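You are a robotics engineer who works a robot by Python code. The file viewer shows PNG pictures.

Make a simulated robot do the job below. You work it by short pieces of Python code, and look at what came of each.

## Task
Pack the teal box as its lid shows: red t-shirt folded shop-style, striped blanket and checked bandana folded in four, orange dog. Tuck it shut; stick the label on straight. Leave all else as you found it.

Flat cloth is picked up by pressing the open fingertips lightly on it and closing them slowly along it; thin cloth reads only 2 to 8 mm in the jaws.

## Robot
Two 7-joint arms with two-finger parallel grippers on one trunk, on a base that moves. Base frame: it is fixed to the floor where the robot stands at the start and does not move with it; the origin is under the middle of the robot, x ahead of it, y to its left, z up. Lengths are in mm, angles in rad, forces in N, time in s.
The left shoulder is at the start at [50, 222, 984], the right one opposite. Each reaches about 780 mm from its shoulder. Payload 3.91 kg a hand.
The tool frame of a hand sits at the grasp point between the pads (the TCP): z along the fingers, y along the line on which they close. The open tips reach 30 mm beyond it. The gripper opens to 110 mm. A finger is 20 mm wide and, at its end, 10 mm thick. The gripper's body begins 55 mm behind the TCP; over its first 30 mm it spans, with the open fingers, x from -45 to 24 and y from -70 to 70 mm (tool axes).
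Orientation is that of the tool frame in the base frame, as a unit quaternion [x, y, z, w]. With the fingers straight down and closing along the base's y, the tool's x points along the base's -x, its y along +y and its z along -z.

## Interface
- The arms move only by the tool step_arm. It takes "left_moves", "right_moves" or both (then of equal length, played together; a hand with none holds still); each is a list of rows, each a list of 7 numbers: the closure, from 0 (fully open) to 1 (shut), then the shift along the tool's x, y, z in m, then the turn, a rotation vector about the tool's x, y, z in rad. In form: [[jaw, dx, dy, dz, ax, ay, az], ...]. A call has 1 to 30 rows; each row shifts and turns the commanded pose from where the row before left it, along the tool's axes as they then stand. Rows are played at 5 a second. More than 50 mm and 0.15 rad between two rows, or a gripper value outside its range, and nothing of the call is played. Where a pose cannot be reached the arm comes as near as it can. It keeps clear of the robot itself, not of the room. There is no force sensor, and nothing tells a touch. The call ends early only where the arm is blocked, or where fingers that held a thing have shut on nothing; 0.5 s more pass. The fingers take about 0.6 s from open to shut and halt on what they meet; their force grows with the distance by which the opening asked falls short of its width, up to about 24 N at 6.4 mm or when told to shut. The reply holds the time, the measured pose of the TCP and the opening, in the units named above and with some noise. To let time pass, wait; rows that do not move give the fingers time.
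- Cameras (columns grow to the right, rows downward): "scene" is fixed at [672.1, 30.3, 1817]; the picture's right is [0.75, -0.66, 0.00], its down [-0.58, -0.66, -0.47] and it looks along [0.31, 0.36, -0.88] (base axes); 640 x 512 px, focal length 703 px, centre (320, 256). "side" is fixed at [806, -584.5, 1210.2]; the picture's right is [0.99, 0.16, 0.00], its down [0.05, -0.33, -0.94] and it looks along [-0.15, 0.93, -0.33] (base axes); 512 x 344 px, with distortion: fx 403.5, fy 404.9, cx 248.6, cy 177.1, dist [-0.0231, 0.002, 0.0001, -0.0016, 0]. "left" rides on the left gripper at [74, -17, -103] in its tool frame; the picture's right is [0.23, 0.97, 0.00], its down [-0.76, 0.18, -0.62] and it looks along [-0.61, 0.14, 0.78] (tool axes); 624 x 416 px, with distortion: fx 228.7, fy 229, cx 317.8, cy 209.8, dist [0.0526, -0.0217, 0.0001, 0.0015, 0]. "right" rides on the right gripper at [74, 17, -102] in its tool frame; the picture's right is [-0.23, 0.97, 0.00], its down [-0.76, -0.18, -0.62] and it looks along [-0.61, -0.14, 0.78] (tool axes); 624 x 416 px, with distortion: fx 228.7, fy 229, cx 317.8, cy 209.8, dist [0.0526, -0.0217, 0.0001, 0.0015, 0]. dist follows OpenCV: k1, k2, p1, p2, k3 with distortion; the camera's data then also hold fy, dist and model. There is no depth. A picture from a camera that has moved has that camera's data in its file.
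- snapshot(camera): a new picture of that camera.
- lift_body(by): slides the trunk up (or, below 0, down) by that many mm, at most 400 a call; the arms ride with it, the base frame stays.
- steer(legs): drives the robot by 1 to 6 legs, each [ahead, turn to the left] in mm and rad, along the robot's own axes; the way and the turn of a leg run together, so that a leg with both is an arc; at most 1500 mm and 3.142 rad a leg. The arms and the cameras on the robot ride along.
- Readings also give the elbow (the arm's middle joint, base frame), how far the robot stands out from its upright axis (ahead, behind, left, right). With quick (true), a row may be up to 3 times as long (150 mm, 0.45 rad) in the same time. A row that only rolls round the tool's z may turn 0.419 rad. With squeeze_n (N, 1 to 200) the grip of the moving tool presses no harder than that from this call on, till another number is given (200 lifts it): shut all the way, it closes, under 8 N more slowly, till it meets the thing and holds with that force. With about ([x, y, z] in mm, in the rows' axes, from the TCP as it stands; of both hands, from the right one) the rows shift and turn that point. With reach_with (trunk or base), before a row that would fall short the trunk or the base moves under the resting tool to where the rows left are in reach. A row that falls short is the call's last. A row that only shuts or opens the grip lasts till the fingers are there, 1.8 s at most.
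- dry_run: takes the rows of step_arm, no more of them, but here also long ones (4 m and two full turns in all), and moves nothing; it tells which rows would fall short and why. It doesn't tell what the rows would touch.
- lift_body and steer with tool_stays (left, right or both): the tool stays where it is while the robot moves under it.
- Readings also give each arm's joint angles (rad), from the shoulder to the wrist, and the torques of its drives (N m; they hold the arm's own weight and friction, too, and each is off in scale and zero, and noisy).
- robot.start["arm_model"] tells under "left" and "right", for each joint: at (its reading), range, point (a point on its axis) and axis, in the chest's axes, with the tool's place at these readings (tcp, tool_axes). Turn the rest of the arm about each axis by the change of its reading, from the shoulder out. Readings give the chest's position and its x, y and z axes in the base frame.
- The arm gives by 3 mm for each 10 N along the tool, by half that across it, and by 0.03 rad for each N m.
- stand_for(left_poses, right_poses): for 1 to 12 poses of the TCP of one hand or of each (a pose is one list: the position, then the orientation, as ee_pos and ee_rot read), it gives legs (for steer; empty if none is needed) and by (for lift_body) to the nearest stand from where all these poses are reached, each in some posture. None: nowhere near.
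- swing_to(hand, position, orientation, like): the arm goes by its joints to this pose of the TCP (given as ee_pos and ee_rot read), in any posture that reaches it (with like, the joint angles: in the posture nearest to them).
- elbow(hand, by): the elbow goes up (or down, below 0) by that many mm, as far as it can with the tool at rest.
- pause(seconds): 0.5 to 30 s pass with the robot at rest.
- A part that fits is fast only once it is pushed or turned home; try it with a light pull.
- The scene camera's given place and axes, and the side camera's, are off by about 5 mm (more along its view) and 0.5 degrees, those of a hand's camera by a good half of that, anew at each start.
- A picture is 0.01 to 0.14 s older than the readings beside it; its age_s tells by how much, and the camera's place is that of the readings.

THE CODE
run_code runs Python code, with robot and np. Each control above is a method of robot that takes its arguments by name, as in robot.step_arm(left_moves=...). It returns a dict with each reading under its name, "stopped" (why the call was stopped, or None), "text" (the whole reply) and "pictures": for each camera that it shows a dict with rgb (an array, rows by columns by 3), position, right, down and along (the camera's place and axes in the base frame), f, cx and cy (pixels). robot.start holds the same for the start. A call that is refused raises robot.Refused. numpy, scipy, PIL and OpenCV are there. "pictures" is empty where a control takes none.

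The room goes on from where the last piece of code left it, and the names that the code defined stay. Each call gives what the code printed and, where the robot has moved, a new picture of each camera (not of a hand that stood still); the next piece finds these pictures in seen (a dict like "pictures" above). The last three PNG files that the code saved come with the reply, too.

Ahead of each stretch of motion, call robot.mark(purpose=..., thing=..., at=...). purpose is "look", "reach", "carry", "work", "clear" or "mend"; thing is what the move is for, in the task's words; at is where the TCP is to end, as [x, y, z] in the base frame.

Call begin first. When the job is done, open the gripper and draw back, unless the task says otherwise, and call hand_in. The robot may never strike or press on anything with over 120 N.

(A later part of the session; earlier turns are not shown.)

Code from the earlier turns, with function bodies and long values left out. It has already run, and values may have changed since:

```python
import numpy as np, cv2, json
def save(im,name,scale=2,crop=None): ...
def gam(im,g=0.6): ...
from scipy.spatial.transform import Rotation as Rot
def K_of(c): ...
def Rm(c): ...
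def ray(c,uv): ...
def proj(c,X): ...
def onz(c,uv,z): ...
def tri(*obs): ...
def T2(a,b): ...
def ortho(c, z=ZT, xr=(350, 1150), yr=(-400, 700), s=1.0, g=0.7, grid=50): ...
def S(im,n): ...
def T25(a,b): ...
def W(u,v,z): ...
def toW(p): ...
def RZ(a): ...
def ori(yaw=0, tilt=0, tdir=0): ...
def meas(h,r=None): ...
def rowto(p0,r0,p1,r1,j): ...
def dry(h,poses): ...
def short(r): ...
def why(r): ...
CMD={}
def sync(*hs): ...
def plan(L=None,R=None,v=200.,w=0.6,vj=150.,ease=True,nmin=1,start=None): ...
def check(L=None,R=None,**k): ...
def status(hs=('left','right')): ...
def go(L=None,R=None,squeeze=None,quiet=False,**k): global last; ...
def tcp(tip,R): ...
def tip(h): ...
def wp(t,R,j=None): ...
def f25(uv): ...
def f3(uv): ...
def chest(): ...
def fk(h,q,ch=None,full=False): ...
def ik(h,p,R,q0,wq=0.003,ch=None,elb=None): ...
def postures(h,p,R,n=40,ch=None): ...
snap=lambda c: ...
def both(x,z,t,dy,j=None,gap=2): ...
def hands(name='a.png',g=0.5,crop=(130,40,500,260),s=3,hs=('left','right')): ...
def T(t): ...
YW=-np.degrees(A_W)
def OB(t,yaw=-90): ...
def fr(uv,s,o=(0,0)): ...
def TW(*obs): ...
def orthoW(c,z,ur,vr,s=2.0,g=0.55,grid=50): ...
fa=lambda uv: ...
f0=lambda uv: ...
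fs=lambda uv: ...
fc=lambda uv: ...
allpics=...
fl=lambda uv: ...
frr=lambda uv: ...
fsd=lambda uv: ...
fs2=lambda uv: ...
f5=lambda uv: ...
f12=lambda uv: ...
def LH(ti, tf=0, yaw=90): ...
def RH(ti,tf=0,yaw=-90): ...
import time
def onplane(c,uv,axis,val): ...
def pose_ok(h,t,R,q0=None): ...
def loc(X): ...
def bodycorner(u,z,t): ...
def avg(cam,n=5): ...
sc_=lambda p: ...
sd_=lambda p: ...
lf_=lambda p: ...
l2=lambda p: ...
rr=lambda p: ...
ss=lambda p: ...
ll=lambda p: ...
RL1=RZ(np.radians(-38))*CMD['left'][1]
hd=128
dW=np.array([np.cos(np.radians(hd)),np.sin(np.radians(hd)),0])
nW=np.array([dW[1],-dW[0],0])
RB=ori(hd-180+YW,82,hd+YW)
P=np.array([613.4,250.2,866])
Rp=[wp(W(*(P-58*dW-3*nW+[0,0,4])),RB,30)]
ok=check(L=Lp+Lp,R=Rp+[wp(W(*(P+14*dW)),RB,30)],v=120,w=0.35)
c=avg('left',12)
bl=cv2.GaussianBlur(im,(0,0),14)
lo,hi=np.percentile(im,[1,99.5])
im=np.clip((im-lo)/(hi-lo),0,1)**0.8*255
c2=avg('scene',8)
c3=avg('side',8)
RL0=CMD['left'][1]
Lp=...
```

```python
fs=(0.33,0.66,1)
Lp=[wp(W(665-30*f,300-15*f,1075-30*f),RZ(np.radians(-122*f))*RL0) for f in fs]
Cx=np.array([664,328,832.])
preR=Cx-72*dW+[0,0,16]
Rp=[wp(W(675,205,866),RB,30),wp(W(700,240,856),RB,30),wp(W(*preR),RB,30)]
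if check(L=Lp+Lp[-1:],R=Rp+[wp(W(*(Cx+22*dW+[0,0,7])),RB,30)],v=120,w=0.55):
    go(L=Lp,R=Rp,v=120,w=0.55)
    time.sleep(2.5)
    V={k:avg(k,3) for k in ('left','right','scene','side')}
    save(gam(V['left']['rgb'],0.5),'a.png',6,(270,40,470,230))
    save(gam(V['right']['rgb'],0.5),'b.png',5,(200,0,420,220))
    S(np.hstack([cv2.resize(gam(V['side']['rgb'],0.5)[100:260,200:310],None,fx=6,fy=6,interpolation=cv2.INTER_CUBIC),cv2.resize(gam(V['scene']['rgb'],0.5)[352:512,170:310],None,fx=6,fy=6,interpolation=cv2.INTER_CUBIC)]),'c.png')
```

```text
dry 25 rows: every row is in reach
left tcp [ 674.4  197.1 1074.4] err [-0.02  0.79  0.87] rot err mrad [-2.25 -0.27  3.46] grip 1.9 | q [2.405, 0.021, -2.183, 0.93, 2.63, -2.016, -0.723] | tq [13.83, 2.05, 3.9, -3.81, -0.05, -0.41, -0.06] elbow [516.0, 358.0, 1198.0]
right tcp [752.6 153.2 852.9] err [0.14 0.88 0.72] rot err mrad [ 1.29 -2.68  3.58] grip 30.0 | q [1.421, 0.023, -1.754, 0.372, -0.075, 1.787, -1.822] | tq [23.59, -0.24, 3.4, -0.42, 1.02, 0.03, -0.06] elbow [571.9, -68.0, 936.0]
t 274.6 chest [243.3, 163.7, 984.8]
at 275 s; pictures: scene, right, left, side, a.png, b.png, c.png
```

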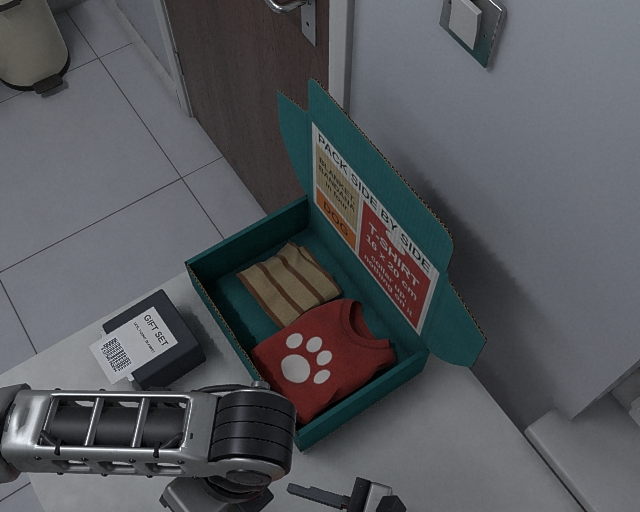

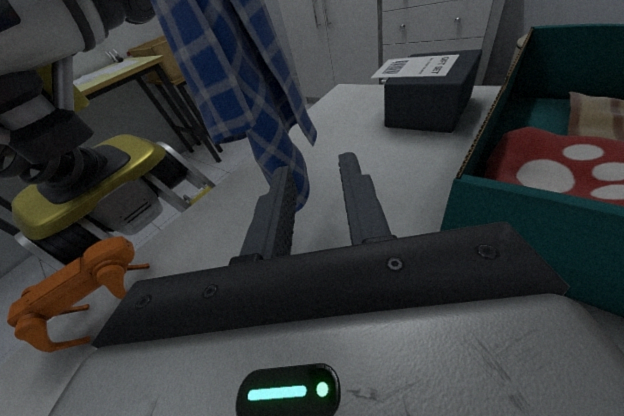

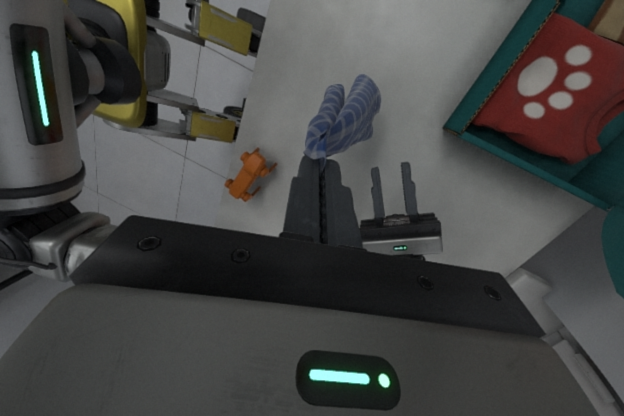

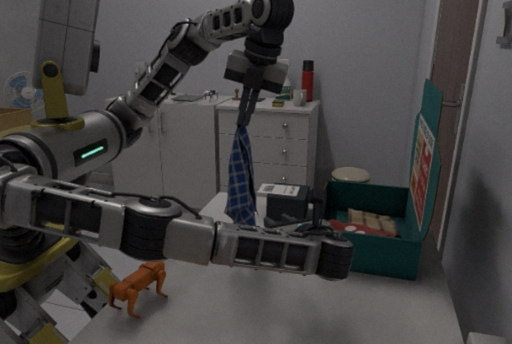

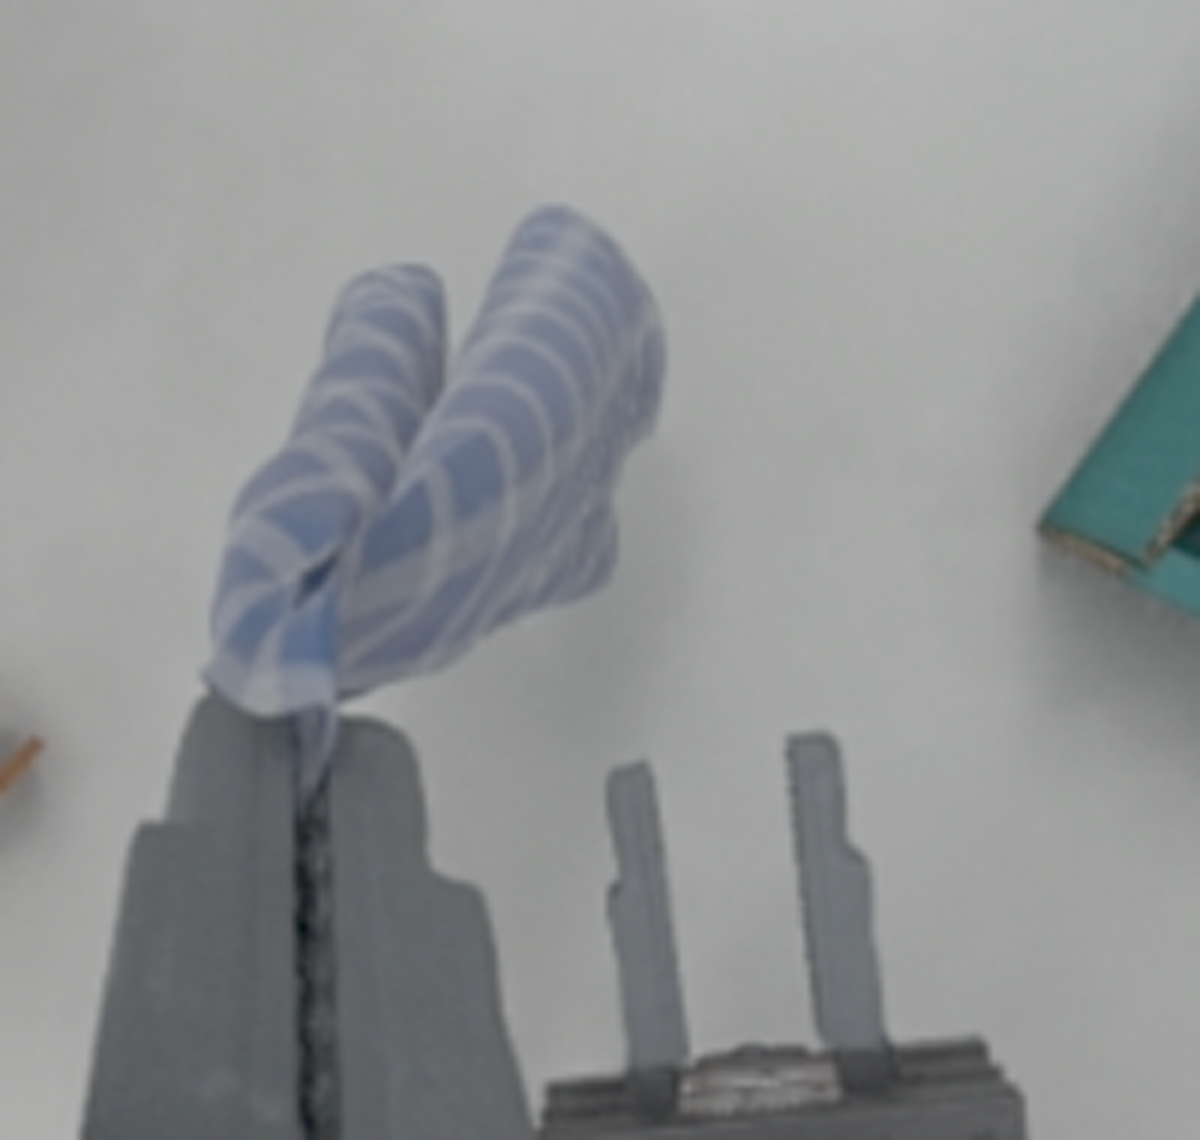

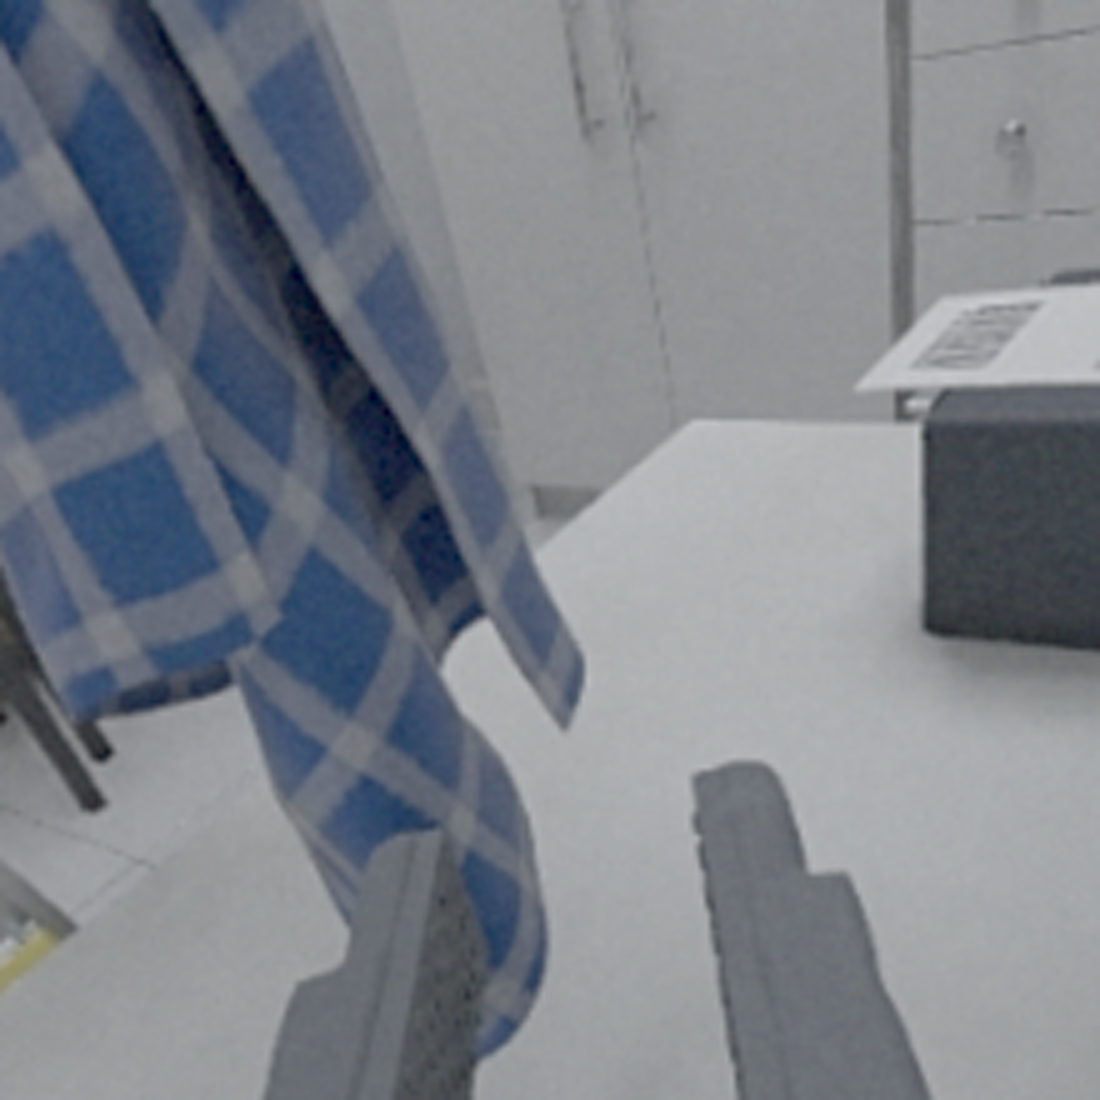

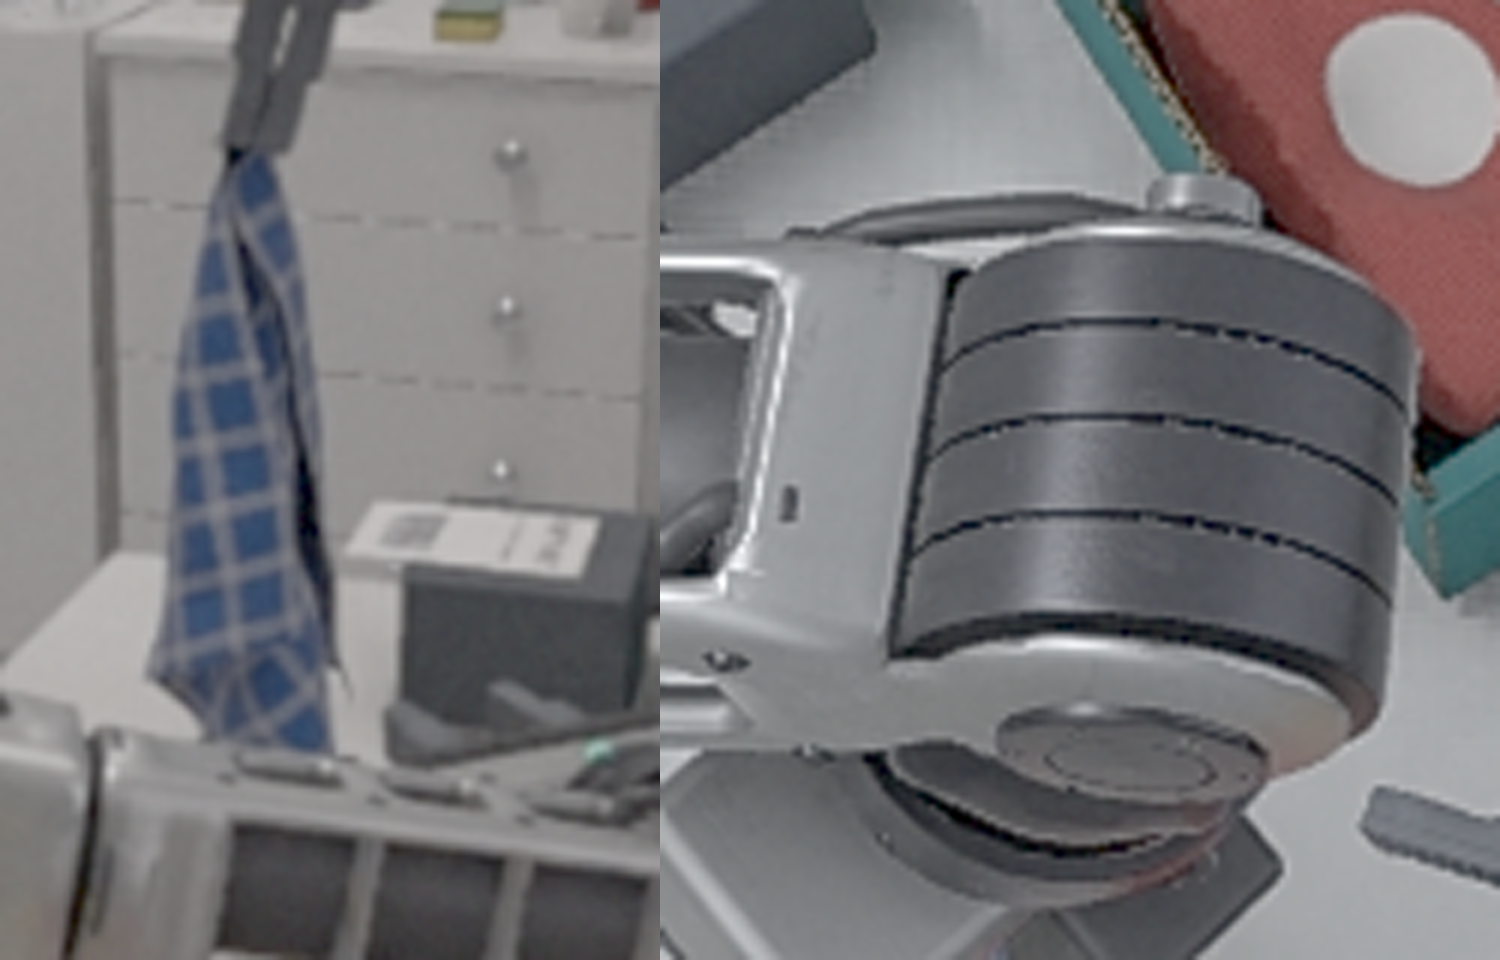

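```python
rr=lambda p:(V['right'],fr(p,5,(200,0))); ss=lambda p:(V['side'],fr(p,6,(200,100))); ll=lambda p:(V['left'],fr(p,6,(270,40)))
p,r=meas('right'); T0=tip('right')
for nm,obs in [('c3 RL',[rr((567,731)),ll((650,437))]),('c3 RS',[rr((567,731)),ss((350,700))]),('c3 all',[rr((567,731)),ll((650,437)),ss((350,700))]),('bottom edge',[rr((586,660)),ll((667,350))]),('c4',[rr((280,622)),ss((305,628))])]:
    X,e=tri(*obs); print(nm,toW(X),e,'tool',np.round(r.inv().apply(X-T0),1))
for q in [(615,540),(600,590),(620,470),(650,290),(560,205)]:
    print(q,[np.round(r.inv().apply(onz(*ll(q),z)-T0)) for z in (835,800,770)])
save(gam(V['right']['rgb'],0.5),'b.png',10,(250,50,350,160))
save(gam(V['left']['rgb'],0.5),'a.png',14,(335,70,395,150))
```

```text
c3 RL [657.59 325.5  826.9 ] [1.5, 1.5] tool [-11.4  -6.9  75.6]
c3 RS [654.19 326.87 824.1 ] [0.7, 0.7] tool [-13.7  -8.7  79.2]
c3 all [656.47 325.56 825.3 ] [1.2, 2.5, 1.9] tool [-12.8  -7.7  76.6]
bottom edge [651.17 342.31 831.2 ] [1.7, 1.7] tool [-4.7 -1.5 92.1]
c4 [650.7  279.13 872.3 ] [0.4, 0.4] tool [ 29.2 -40.8  37.4]
(615, 540) [array([ -6., -16.,  55.]), array([-41., -17.,  56.]), array([-71., -17.,  57.])]
(600, 590) [array([ -8., -21.,  45.]), array([-43., -22.,  45.]), array([-73., -23.,  45.])]
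(620, 470) [array([ -4., -13.,  70.]), array([-39., -13.,  72.]), array([-69., -14.,  75.])]
(650, 290) [array([  1.,  -2., 104.]), array([-34.,  -2., 110.]), array([-63.,  -1., 115.])]
(560, 205) [array([  4., -19., 124.]), array([-30., -20., 133.]), array([-60., -21., 139.])]
at 275 s; pictures: b.png, a.png
```

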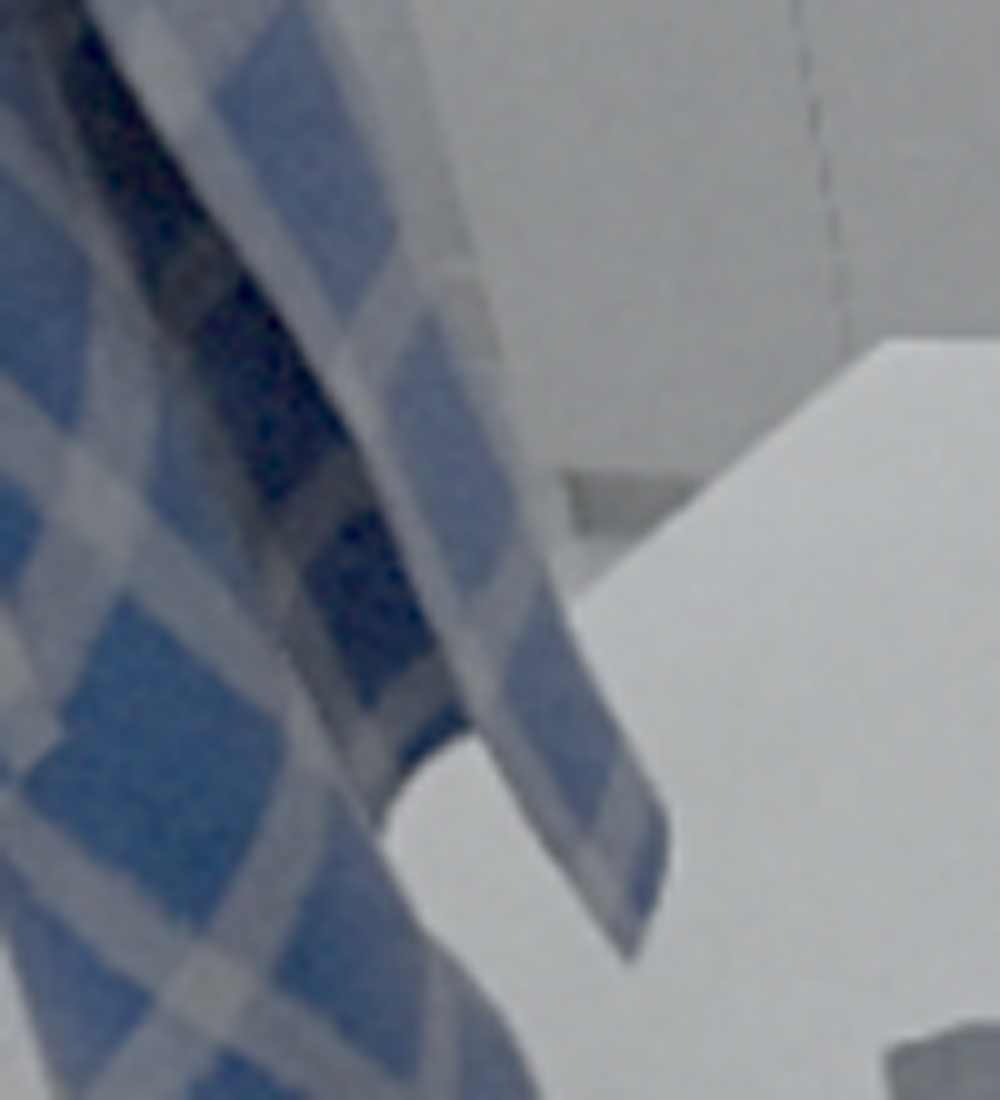

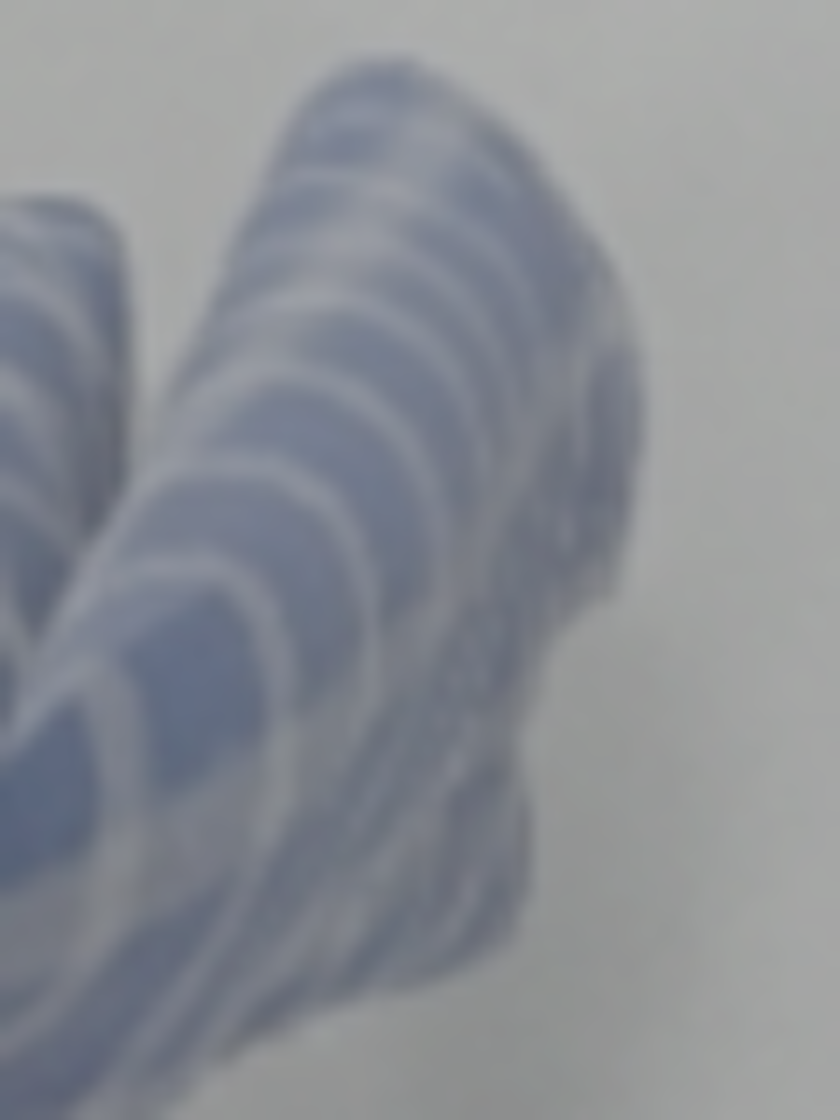

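```python
def intool(c,uv,zs):
    o,v=ray(c,uv); ol=r.inv().apply(o-T0); vv=r.inv().apply(v); return [np.round(ol+vv*(z-ol[2])/vv[2],0)[:2] for z in zs]
print('lobe silhouette at z=45,55,65,75')
for q in [(290,330),(340,440),(400,590),(440,660),(465,715),(520,800),(548,930)]: print(q,intool(*rr(q),(45,55,65,75)))
print('edge 1-3 at z=70,76')
for q in [(567,731),(490,620),(425,465),(330,290)]: print(q,intool(*rr(q),(70,76)))
print('flap silhouette at z=90,100')
for q in [(586,660),(530,550),(460,390)]: print(q,intool(*rr(q),(90,100)))
```

```text
lobe silhouette at z=45,55,65,75
(290, 330) [array([ 62., -27.]), array([ 61., -30.]), array([ 61., -32.]), array([ 60., -34.])]
(340, 440) [array([ 49., -25.]), array([ 47., -28.]), array([ 46., -30.]), array([ 44., -32.])]
(400, 590) [array([ 28., -24.]), array([ 25., -26.]), array([ 23., -28.]), array([ 20., -31.])]
(440, 660) [array([ 17., -21.]), array([ 14., -23.]), array([ 10., -25.]), array([  7., -28.])]
(465, 715) [array([  7., -20.]), array([  4., -22.]), array([ -0., -24.]), array([ -4., -26.])]
(520, 800) [array([ -9., -15.]), array([-14., -17.]), array([-18., -19.]), array([-23., -21.])]
(548, 930) [array([-35., -17.]), array([-41., -19.]), array([-47., -21.]), array([-53., -23.])]
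edge 1-3 at z=70,76
(567, 731) [array([-9., -8.]), array([-12.,  -8.])]
(490, 620) [array([ 13., -16.]), array([ 12., -17.])]
(425, 465) [array([ 39., -19.]), array([ 38., -20.])]
(330, 290) [array([ 64., -26.]), array([ 63., -27.])]
flap silhouette at z=90,100
(586, 660) [array([-4., -3.]), array([-8., -4.])]
(530, 550) [array([18., -8.]), array([ 15., -10.])]
(460, 390) [array([ 45., -13.]), array([ 44., -15.])]
at 275 s; pictures: none, as the robot has not moved
```

```python
RB2=RB*Rot.from_rotvec([0,0,np.radians(-16)])
tl=lambda x,y,z: T0+r.apply([x,y,z])
Rp=[wp(tl(-1,2,35),RB*Rot.from_rotvec([0,0,np.radians(-10)]),27),wp(tl(-2,-4.5,65),RB2,26)]
if check(R=Rp+[wp(tl(-2,-5,100),RB2,26)],v=60):
    go(R=Rp,v=60)
    time.sleep(1.0)
    V2={k:avg(k,3) for k in ('left','right')}
    save(gam(V2['left']['rgb'],0.5),'a.png',8,(300,55,440,185))
    save(gam(V2['right']['rgb'],0.5),'b.png',6,(230,50,410,220))
```

```text
dry 10 rows: every row is in reach
right tcp [716.5 206.8 842.4] err [0.65 0.9  0.56] rot err mrad [3.1  1.38 4.33] grip 27.0 | q [1.403, 0.119, -1.702, 0.771, -0.131, 1.482, -2.065] | tq [22.45, 0.16, 5.27, 0.64, 1.07, 0.02, -0.1] elbow [570.0, -97.0, 932.0]
t 277.2 chest [243.3, 163.7, 984.8]
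at 278 s; pictures: scene, right, side, a.png, b.png
```

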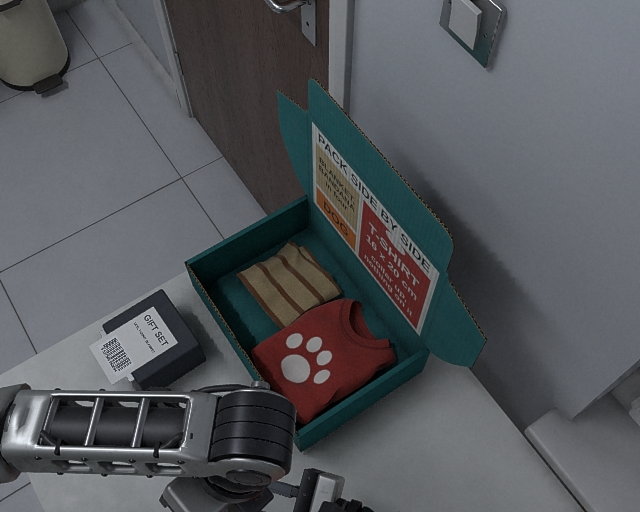

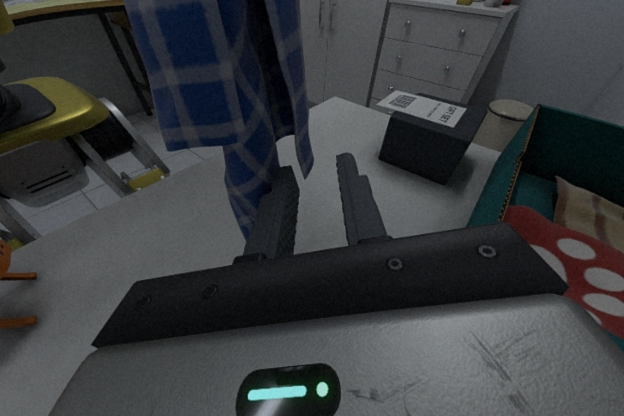

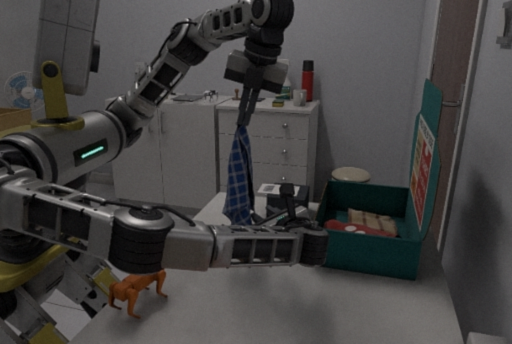

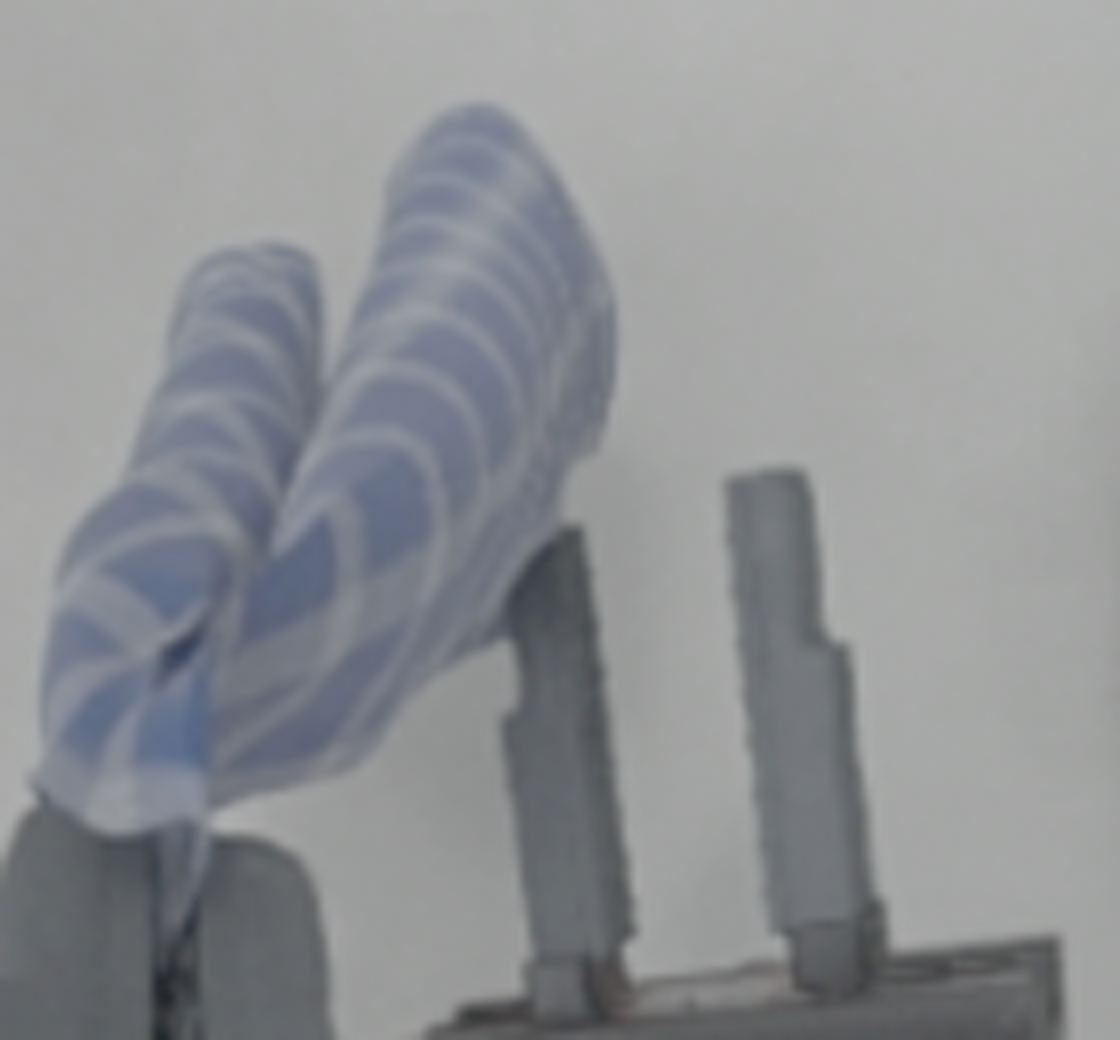

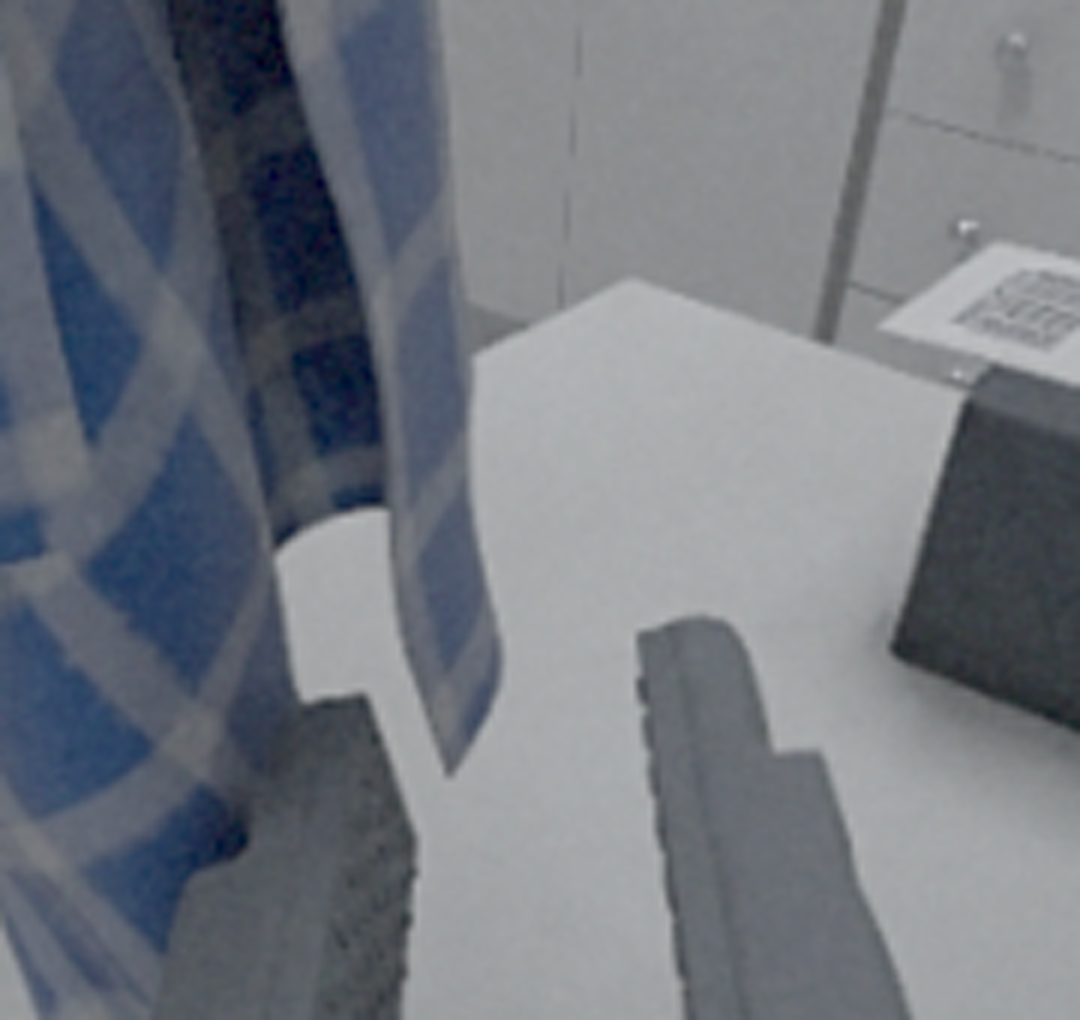

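```python
p,r=meas('right'); T0=tip('right')
r2=lambda q:(V2['right'],fr(q,6,(230,50))); l2=lambda q:(V2['left'],fr(q,8,(300,55)))
X,e=tri(r2((450,778)),l2((598,452))); print(toW(X),e,np.round(r.inv().apply(X-T0),1))
X,e=tri(r2((503,660)),l2((617,330))); print(toW(X),e,np.round(r.inv().apply(X-T0),1))
for q in [(450,778),(410,680),(392,560),(380,400)]: print(q,intool(*r2(q),(10,14,18)))
print('finger tips',intool(*r2((366,695)),(0,)),intool(*r2((415,835)),(0,)),intool(*r2((638,632)),(0,)))
```

```text
[651.95 324.67 823.8 ] [1.9, 1.9] [-10.1 -11.4  13.5]
[645.1  342.53 828.9 ] [1.5, 1.5] [-4.4 -3.8 30.9]
(450, 778) [array([ -8., -12.]), array([-10., -13.]), array([-12., -14.])]
(410, 680) [array([  6., -14.]), array([  4., -14.]), array([  2., -15.])]
(392, 560) [array([ 20., -11.]), array([ 19., -12.]), array([ 17., -13.])]
(380, 400) [array([36., -8.]), array([35., -9.]), array([34., -9.])]
finger tips [array([ 10., -17.])] [array([ -8., -16.])] [array([11., 13.])]
at 278 s; pictures: none, as the robot has not moved
```

```python
Tc=CMD['right'][0]+RB2.apply([0,0,30]); tl=lambda x,y,z: Tc+RB2.apply([x,y,z])
go(R=[wp(tl(0,-4,6),RB2,31),wp(tl(0,-4,20),RB2,31),wp(tl(1,-3,38),RB2,30)],v=45)
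V2={k:avg(k,3) for k in ('left','right')}
save(gam(V2['left']['rgb'],0.5),'a.png',8,(300,55,440,185))
save(gam(V2['right']['rgb'],0.45),'b.png',6,(230,70,410,240))
```

```text
right tcp [694.1 237.5 837.3] err [0.13 0.8  0.62] rot err mrad [3.1  1.38 4.33] grip 30.8 | q [1.389, 0.12, -1.695, 0.904, -0.147, 1.353, -2.051] | tq [22.88, -0.55, 5.96, 0.45, 1.03, 0.0, -0.03] elbow [569.0, -97.0, 928.0]
t 279.0 chest [243.3, 163.7, 984.8]
at 279 s; pictures: scene, right, side, a.png, b.png
```

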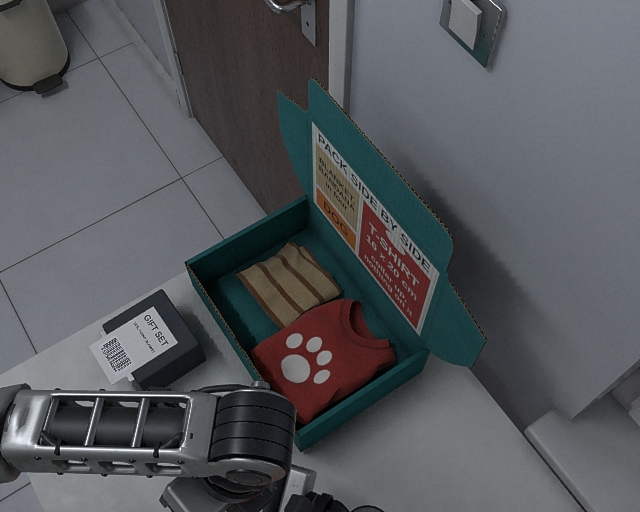

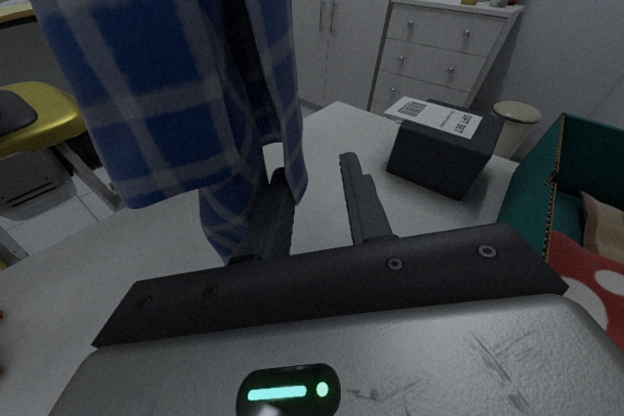

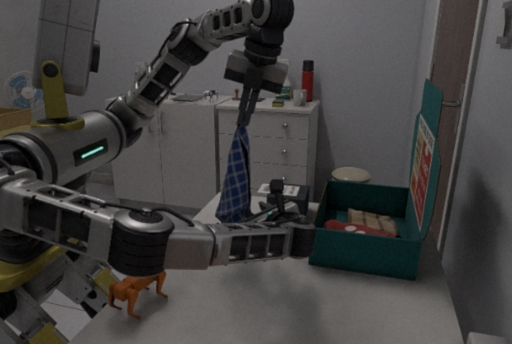

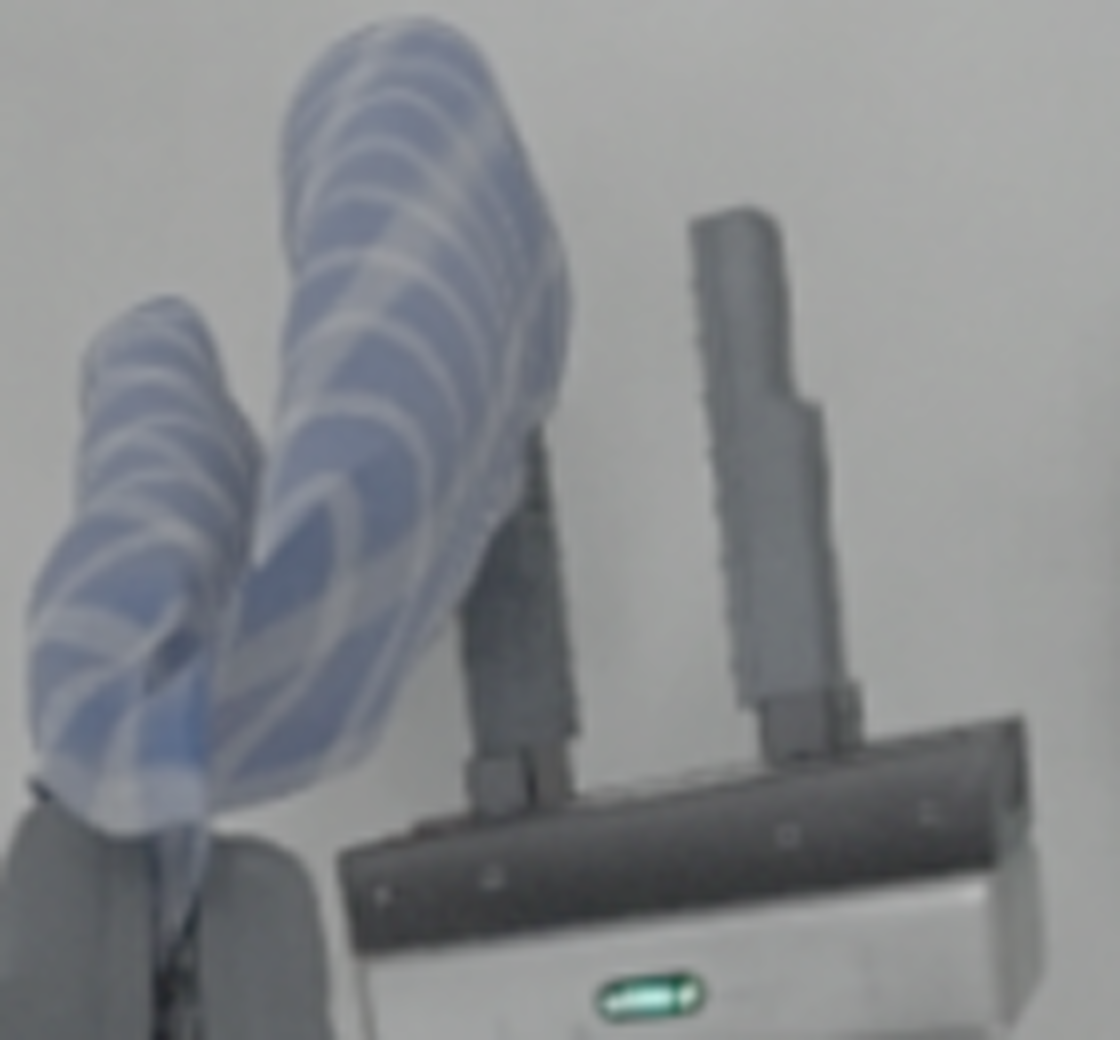

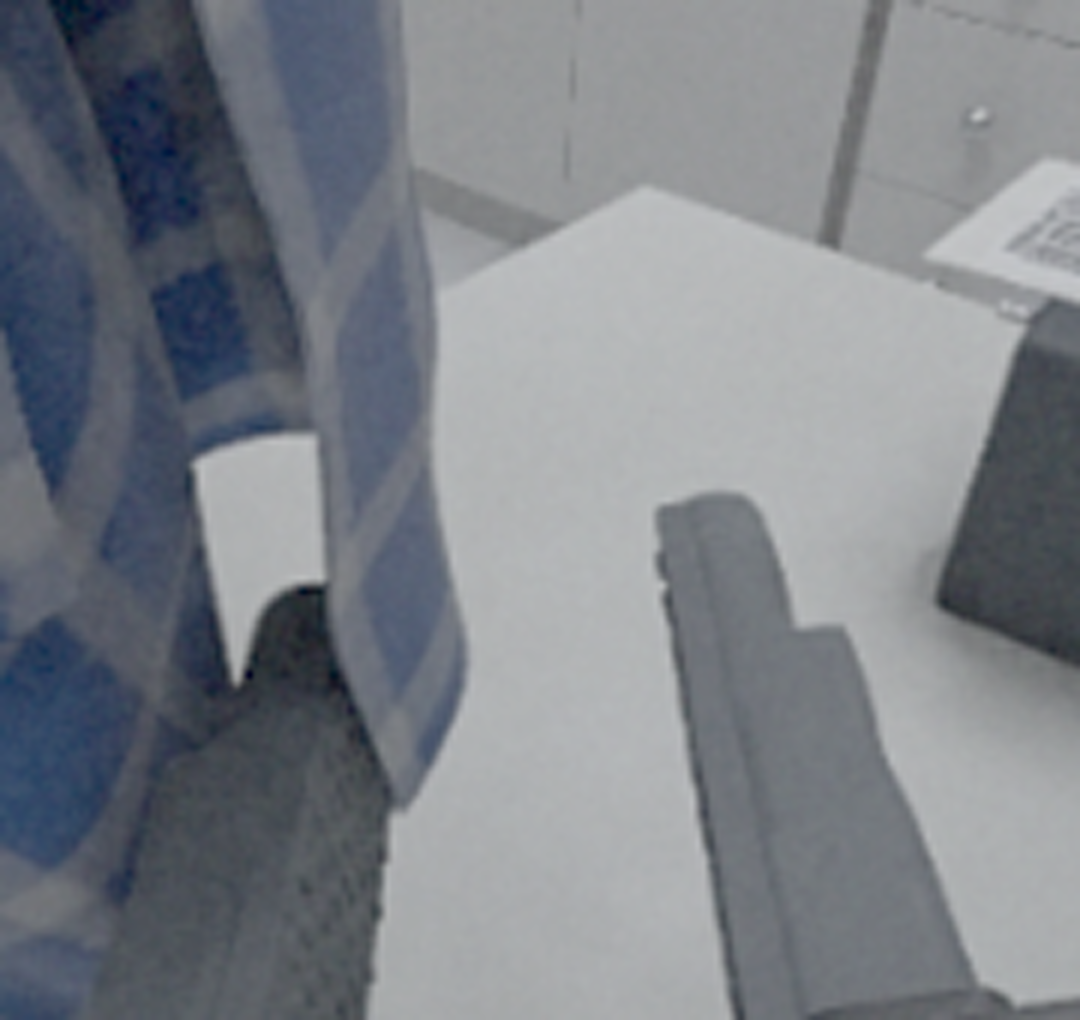

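```python
Tc=CMD['right'][0]+RB2.apply([0,0,30])
go(R=[wp(Tc+RB2.apply([0,-7,2]),RB2,0)],vj=60)
V2={k:avg(k,2) for k in ('left','right')}
save(gam(V2['left']['rgb'],0.5),'a.png',7,(300,45,440,185))
save(gam(V2['right']['rgb'],0.45),'b.png',5,(230,70,410,240))
H=110.; eW=np.array([np.cos(np.radians(H)),np.sin(np.radians(H)),0]); fW=np.array([eW[1],-eW[0],0]); M0=np.array([620,185,0.])
eB=W(*eW)-W(0,0,0); eB[2]=0
def LB(ti,tf,yaw): return Rot.from_rotvec(-eB*np.radians(tf))*ori(yaw+YW,ti,H-180+YW)
def RBn(ti,tf): return Rot.from_rotvec(-eB*np.radians(tf))*ori(H-180+YW,ti,H+YW)
def PP(s,a,z): return W(*(M0+s*fW+a*eW+[0,0,z]))
print(np.round(eB,2),LB(0,30,-210).apply([0,0,1]))
Lp=[wp(W(625,288,1038),ori(-120+YW,10,150)),wp(W(610,290,1025),ori(-165+YW,2,-70)),wp(PP(12,107,1010),LB(8,0,-210))]
Rp=[wp(W(685,300,850),ori(128-180+YW,72,128+YW)*Rot.from_rotvec([0,0,np.radians(-8)])),wp(W(695,195,895),ori(120-180+YW,50,120+YW)),wp(PP(12,-107,1010),RBn(22,0))]
rows,poses=plan(Lp,Rp,v=140,w=0.65)
print(np.round([np.linalg.norm((a[0]+a[1].apply([0,0,30]))-(b[0]+b[1].apply([0,0,30]))) for a,b in zip(poses['left'],poses['right'])]))
print(check(L=Lp,R=Rp,v=140,w=0.65))
path=[(12,965,0),(25,945,0),(65,912,0),(115,862,0),(158,812,0),(125,818,6),(85,806,16),(48,778,27),(25,748,35),(15,725,38)]
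L3=[wp(PP(s,107,z),LB(8,tf,-210-25*tf/38)) for s,z,tf in path]; R3=[wp(PP(s,-107,z),RBn(22,tf)) for s,z,tf in path]
print(check(L=Lp+L3,R=Rp+R3,v=140,w=0.65))
```

```text
right tcp [687.8 235.8 835. ] err [0.5  1.06 0.51] rot err mrad [2.86 3.22 2.38] grip 1.6 | q [1.4, 0.145, -1.726, 0.956, -0.119, 1.321, -2.066] | tq [21.61, -0.16, 6.03, 0.53, 1.01, 0.04, -0.13] elbow [568.0, -104.0, 931.0]
t 280.3 chest [243.3, 163.7, 984.6]
[-0.22  0.98  0.  ] [ 0.49  0.11 -0.87]
[221. 217. 213. 209. 205. 200. 195. 190. 186. 184. 182. 182. 182. 183. 184. 186. 191. 198. 208. 214.]
dry 20 rows: every row is in reach
True
dry 36 rows: every row is in reach
True
at 281 s; pictures: scene, right, side, a.png, b.png
```

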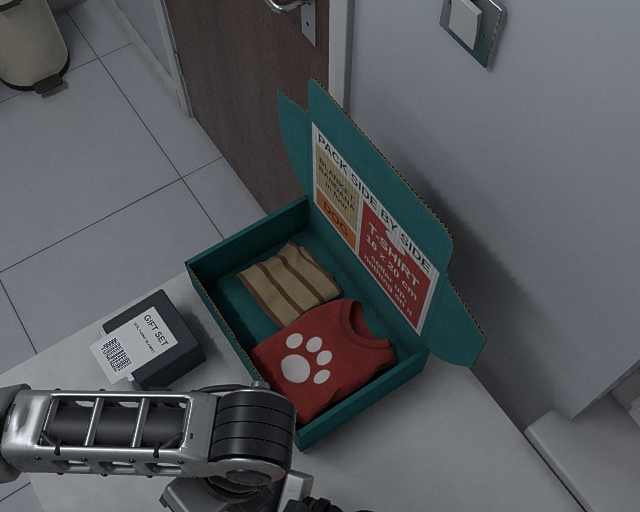

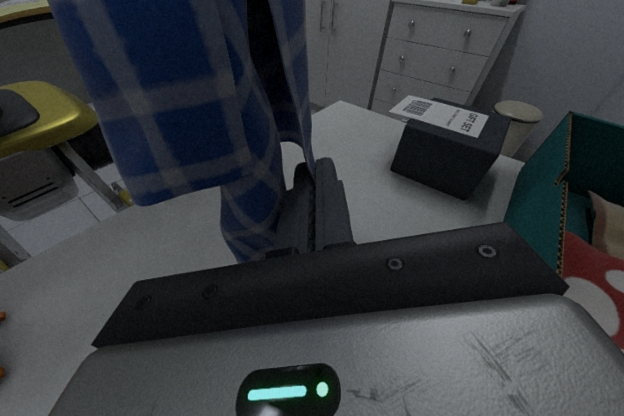

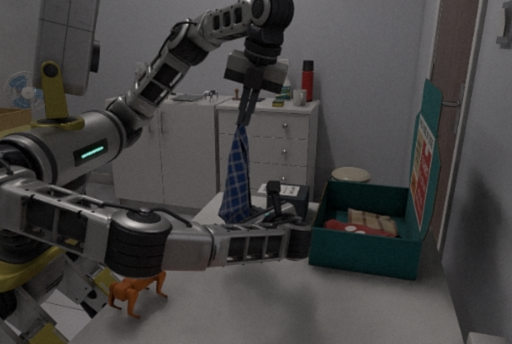

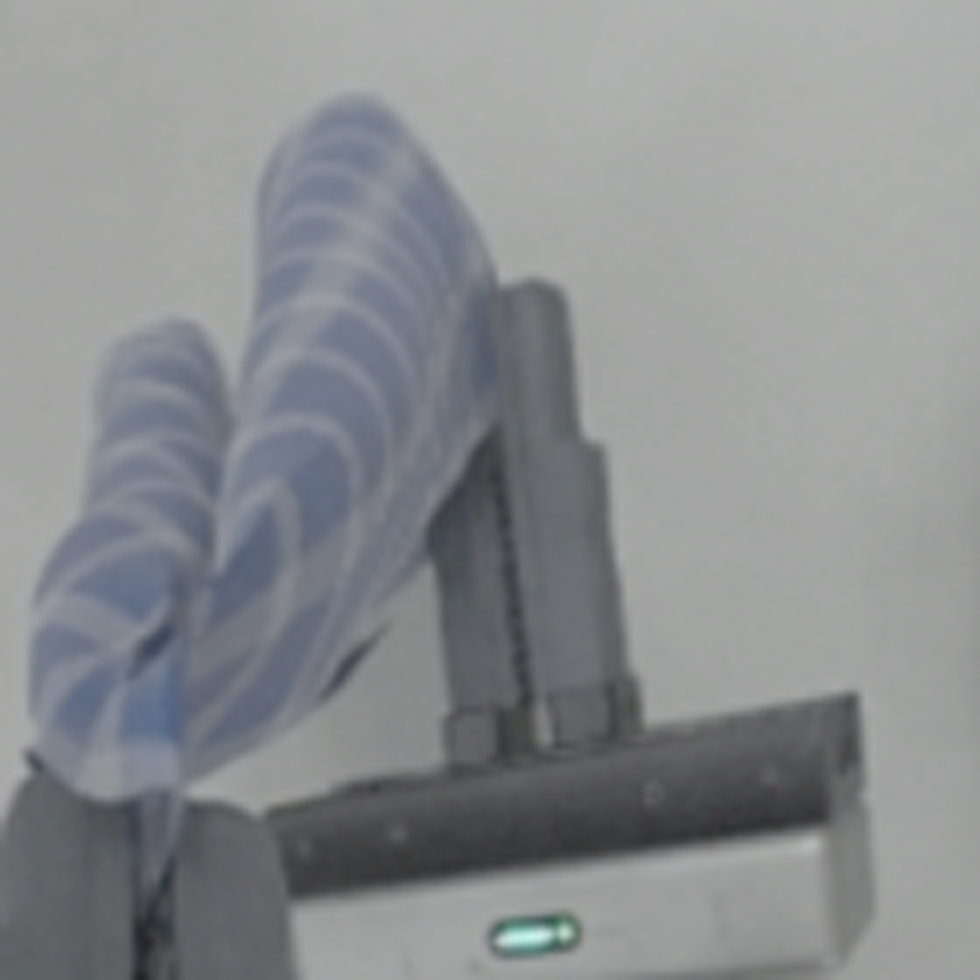

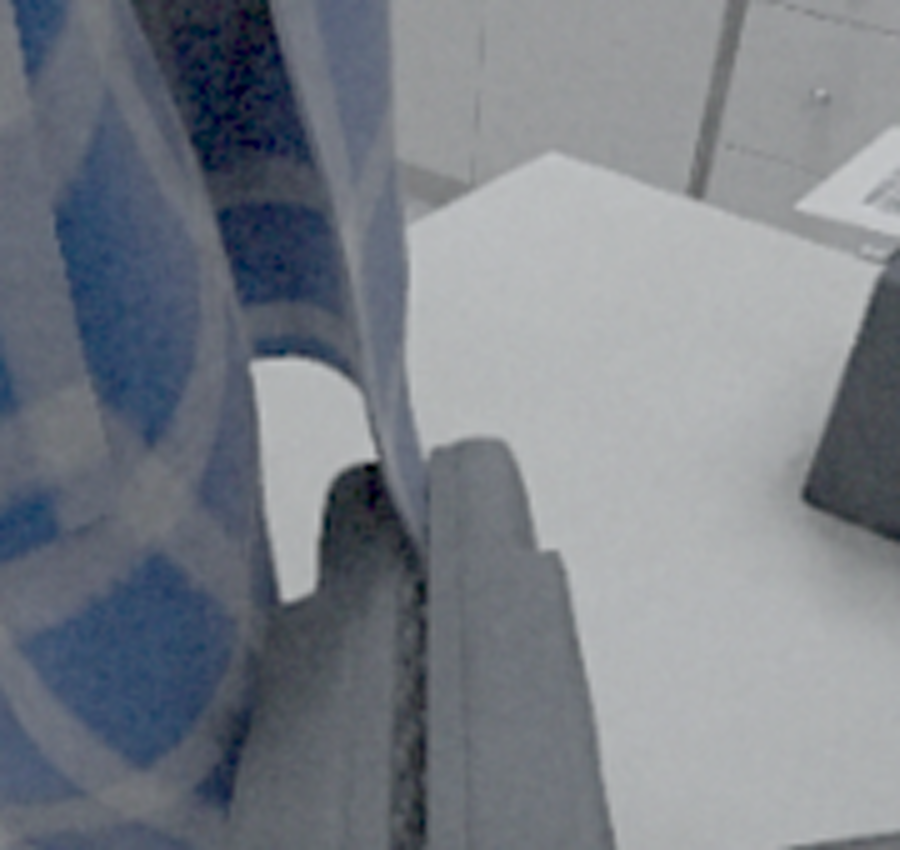

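```python
Rp[-1]=wp(PP(12,-107,1010),RBn(14,0))
robot.mark(purpose='work',thing='checked bandana: spread it between the hands',at=[float(x) for x in Rp[-1][0]])
if check(L=Lp,R=Rp,v=140,w=0.65):
    go(L=Lp,R=Rp,v=140,w=0.65)
    time.sleep(1.5)
    V=allpics()
    S(np.vstack([cv2.resize(gam(V[h]['rgb'],0.5)[0:250,130:500],None,fx=3,fy=3,interpolation=cv2.INTER_CUBIC) for h in ('left','right')]),'a.png')
    save(gam(V['side']['rgb'],0.5),'c.png',5,(140,90,340,330))
```

```text
dry 20 rows: every row is in reach
left tcp [ 625.8  215.6 1040.5] err [-0.29  0.78  0.79] rot err mrad [-6.49 -3.34  5.42] grip 1.9 | q [2.26, 0.541, -1.62, 1.688, 2.211, -1.649, -2.515] | tq [11.59, -0.26, 6.23, -3.2, -0.02, -0.36, -0.06] elbow [522.0, 504.0, 1153.0]
right tcp [ 675.4   -5.1 1039.1] err [ 0.1   0.08 -0.01] rot err mrad [0.89 1.12 4.19] grip 1.6 | q [2.466, 0.513, -2.162, 1.407, -0.599, 1.559, -1.164] | tq [16.59, -0.8, 4.83, -3.61, 0.16, -0.1, 0.0] elbow [445.0, -204.0, 1187.0]
t 285.4 chest [243.3, 163.6, 984.6]
at 288 s; pictures: scene, right, left, side, a.png, c.png
```

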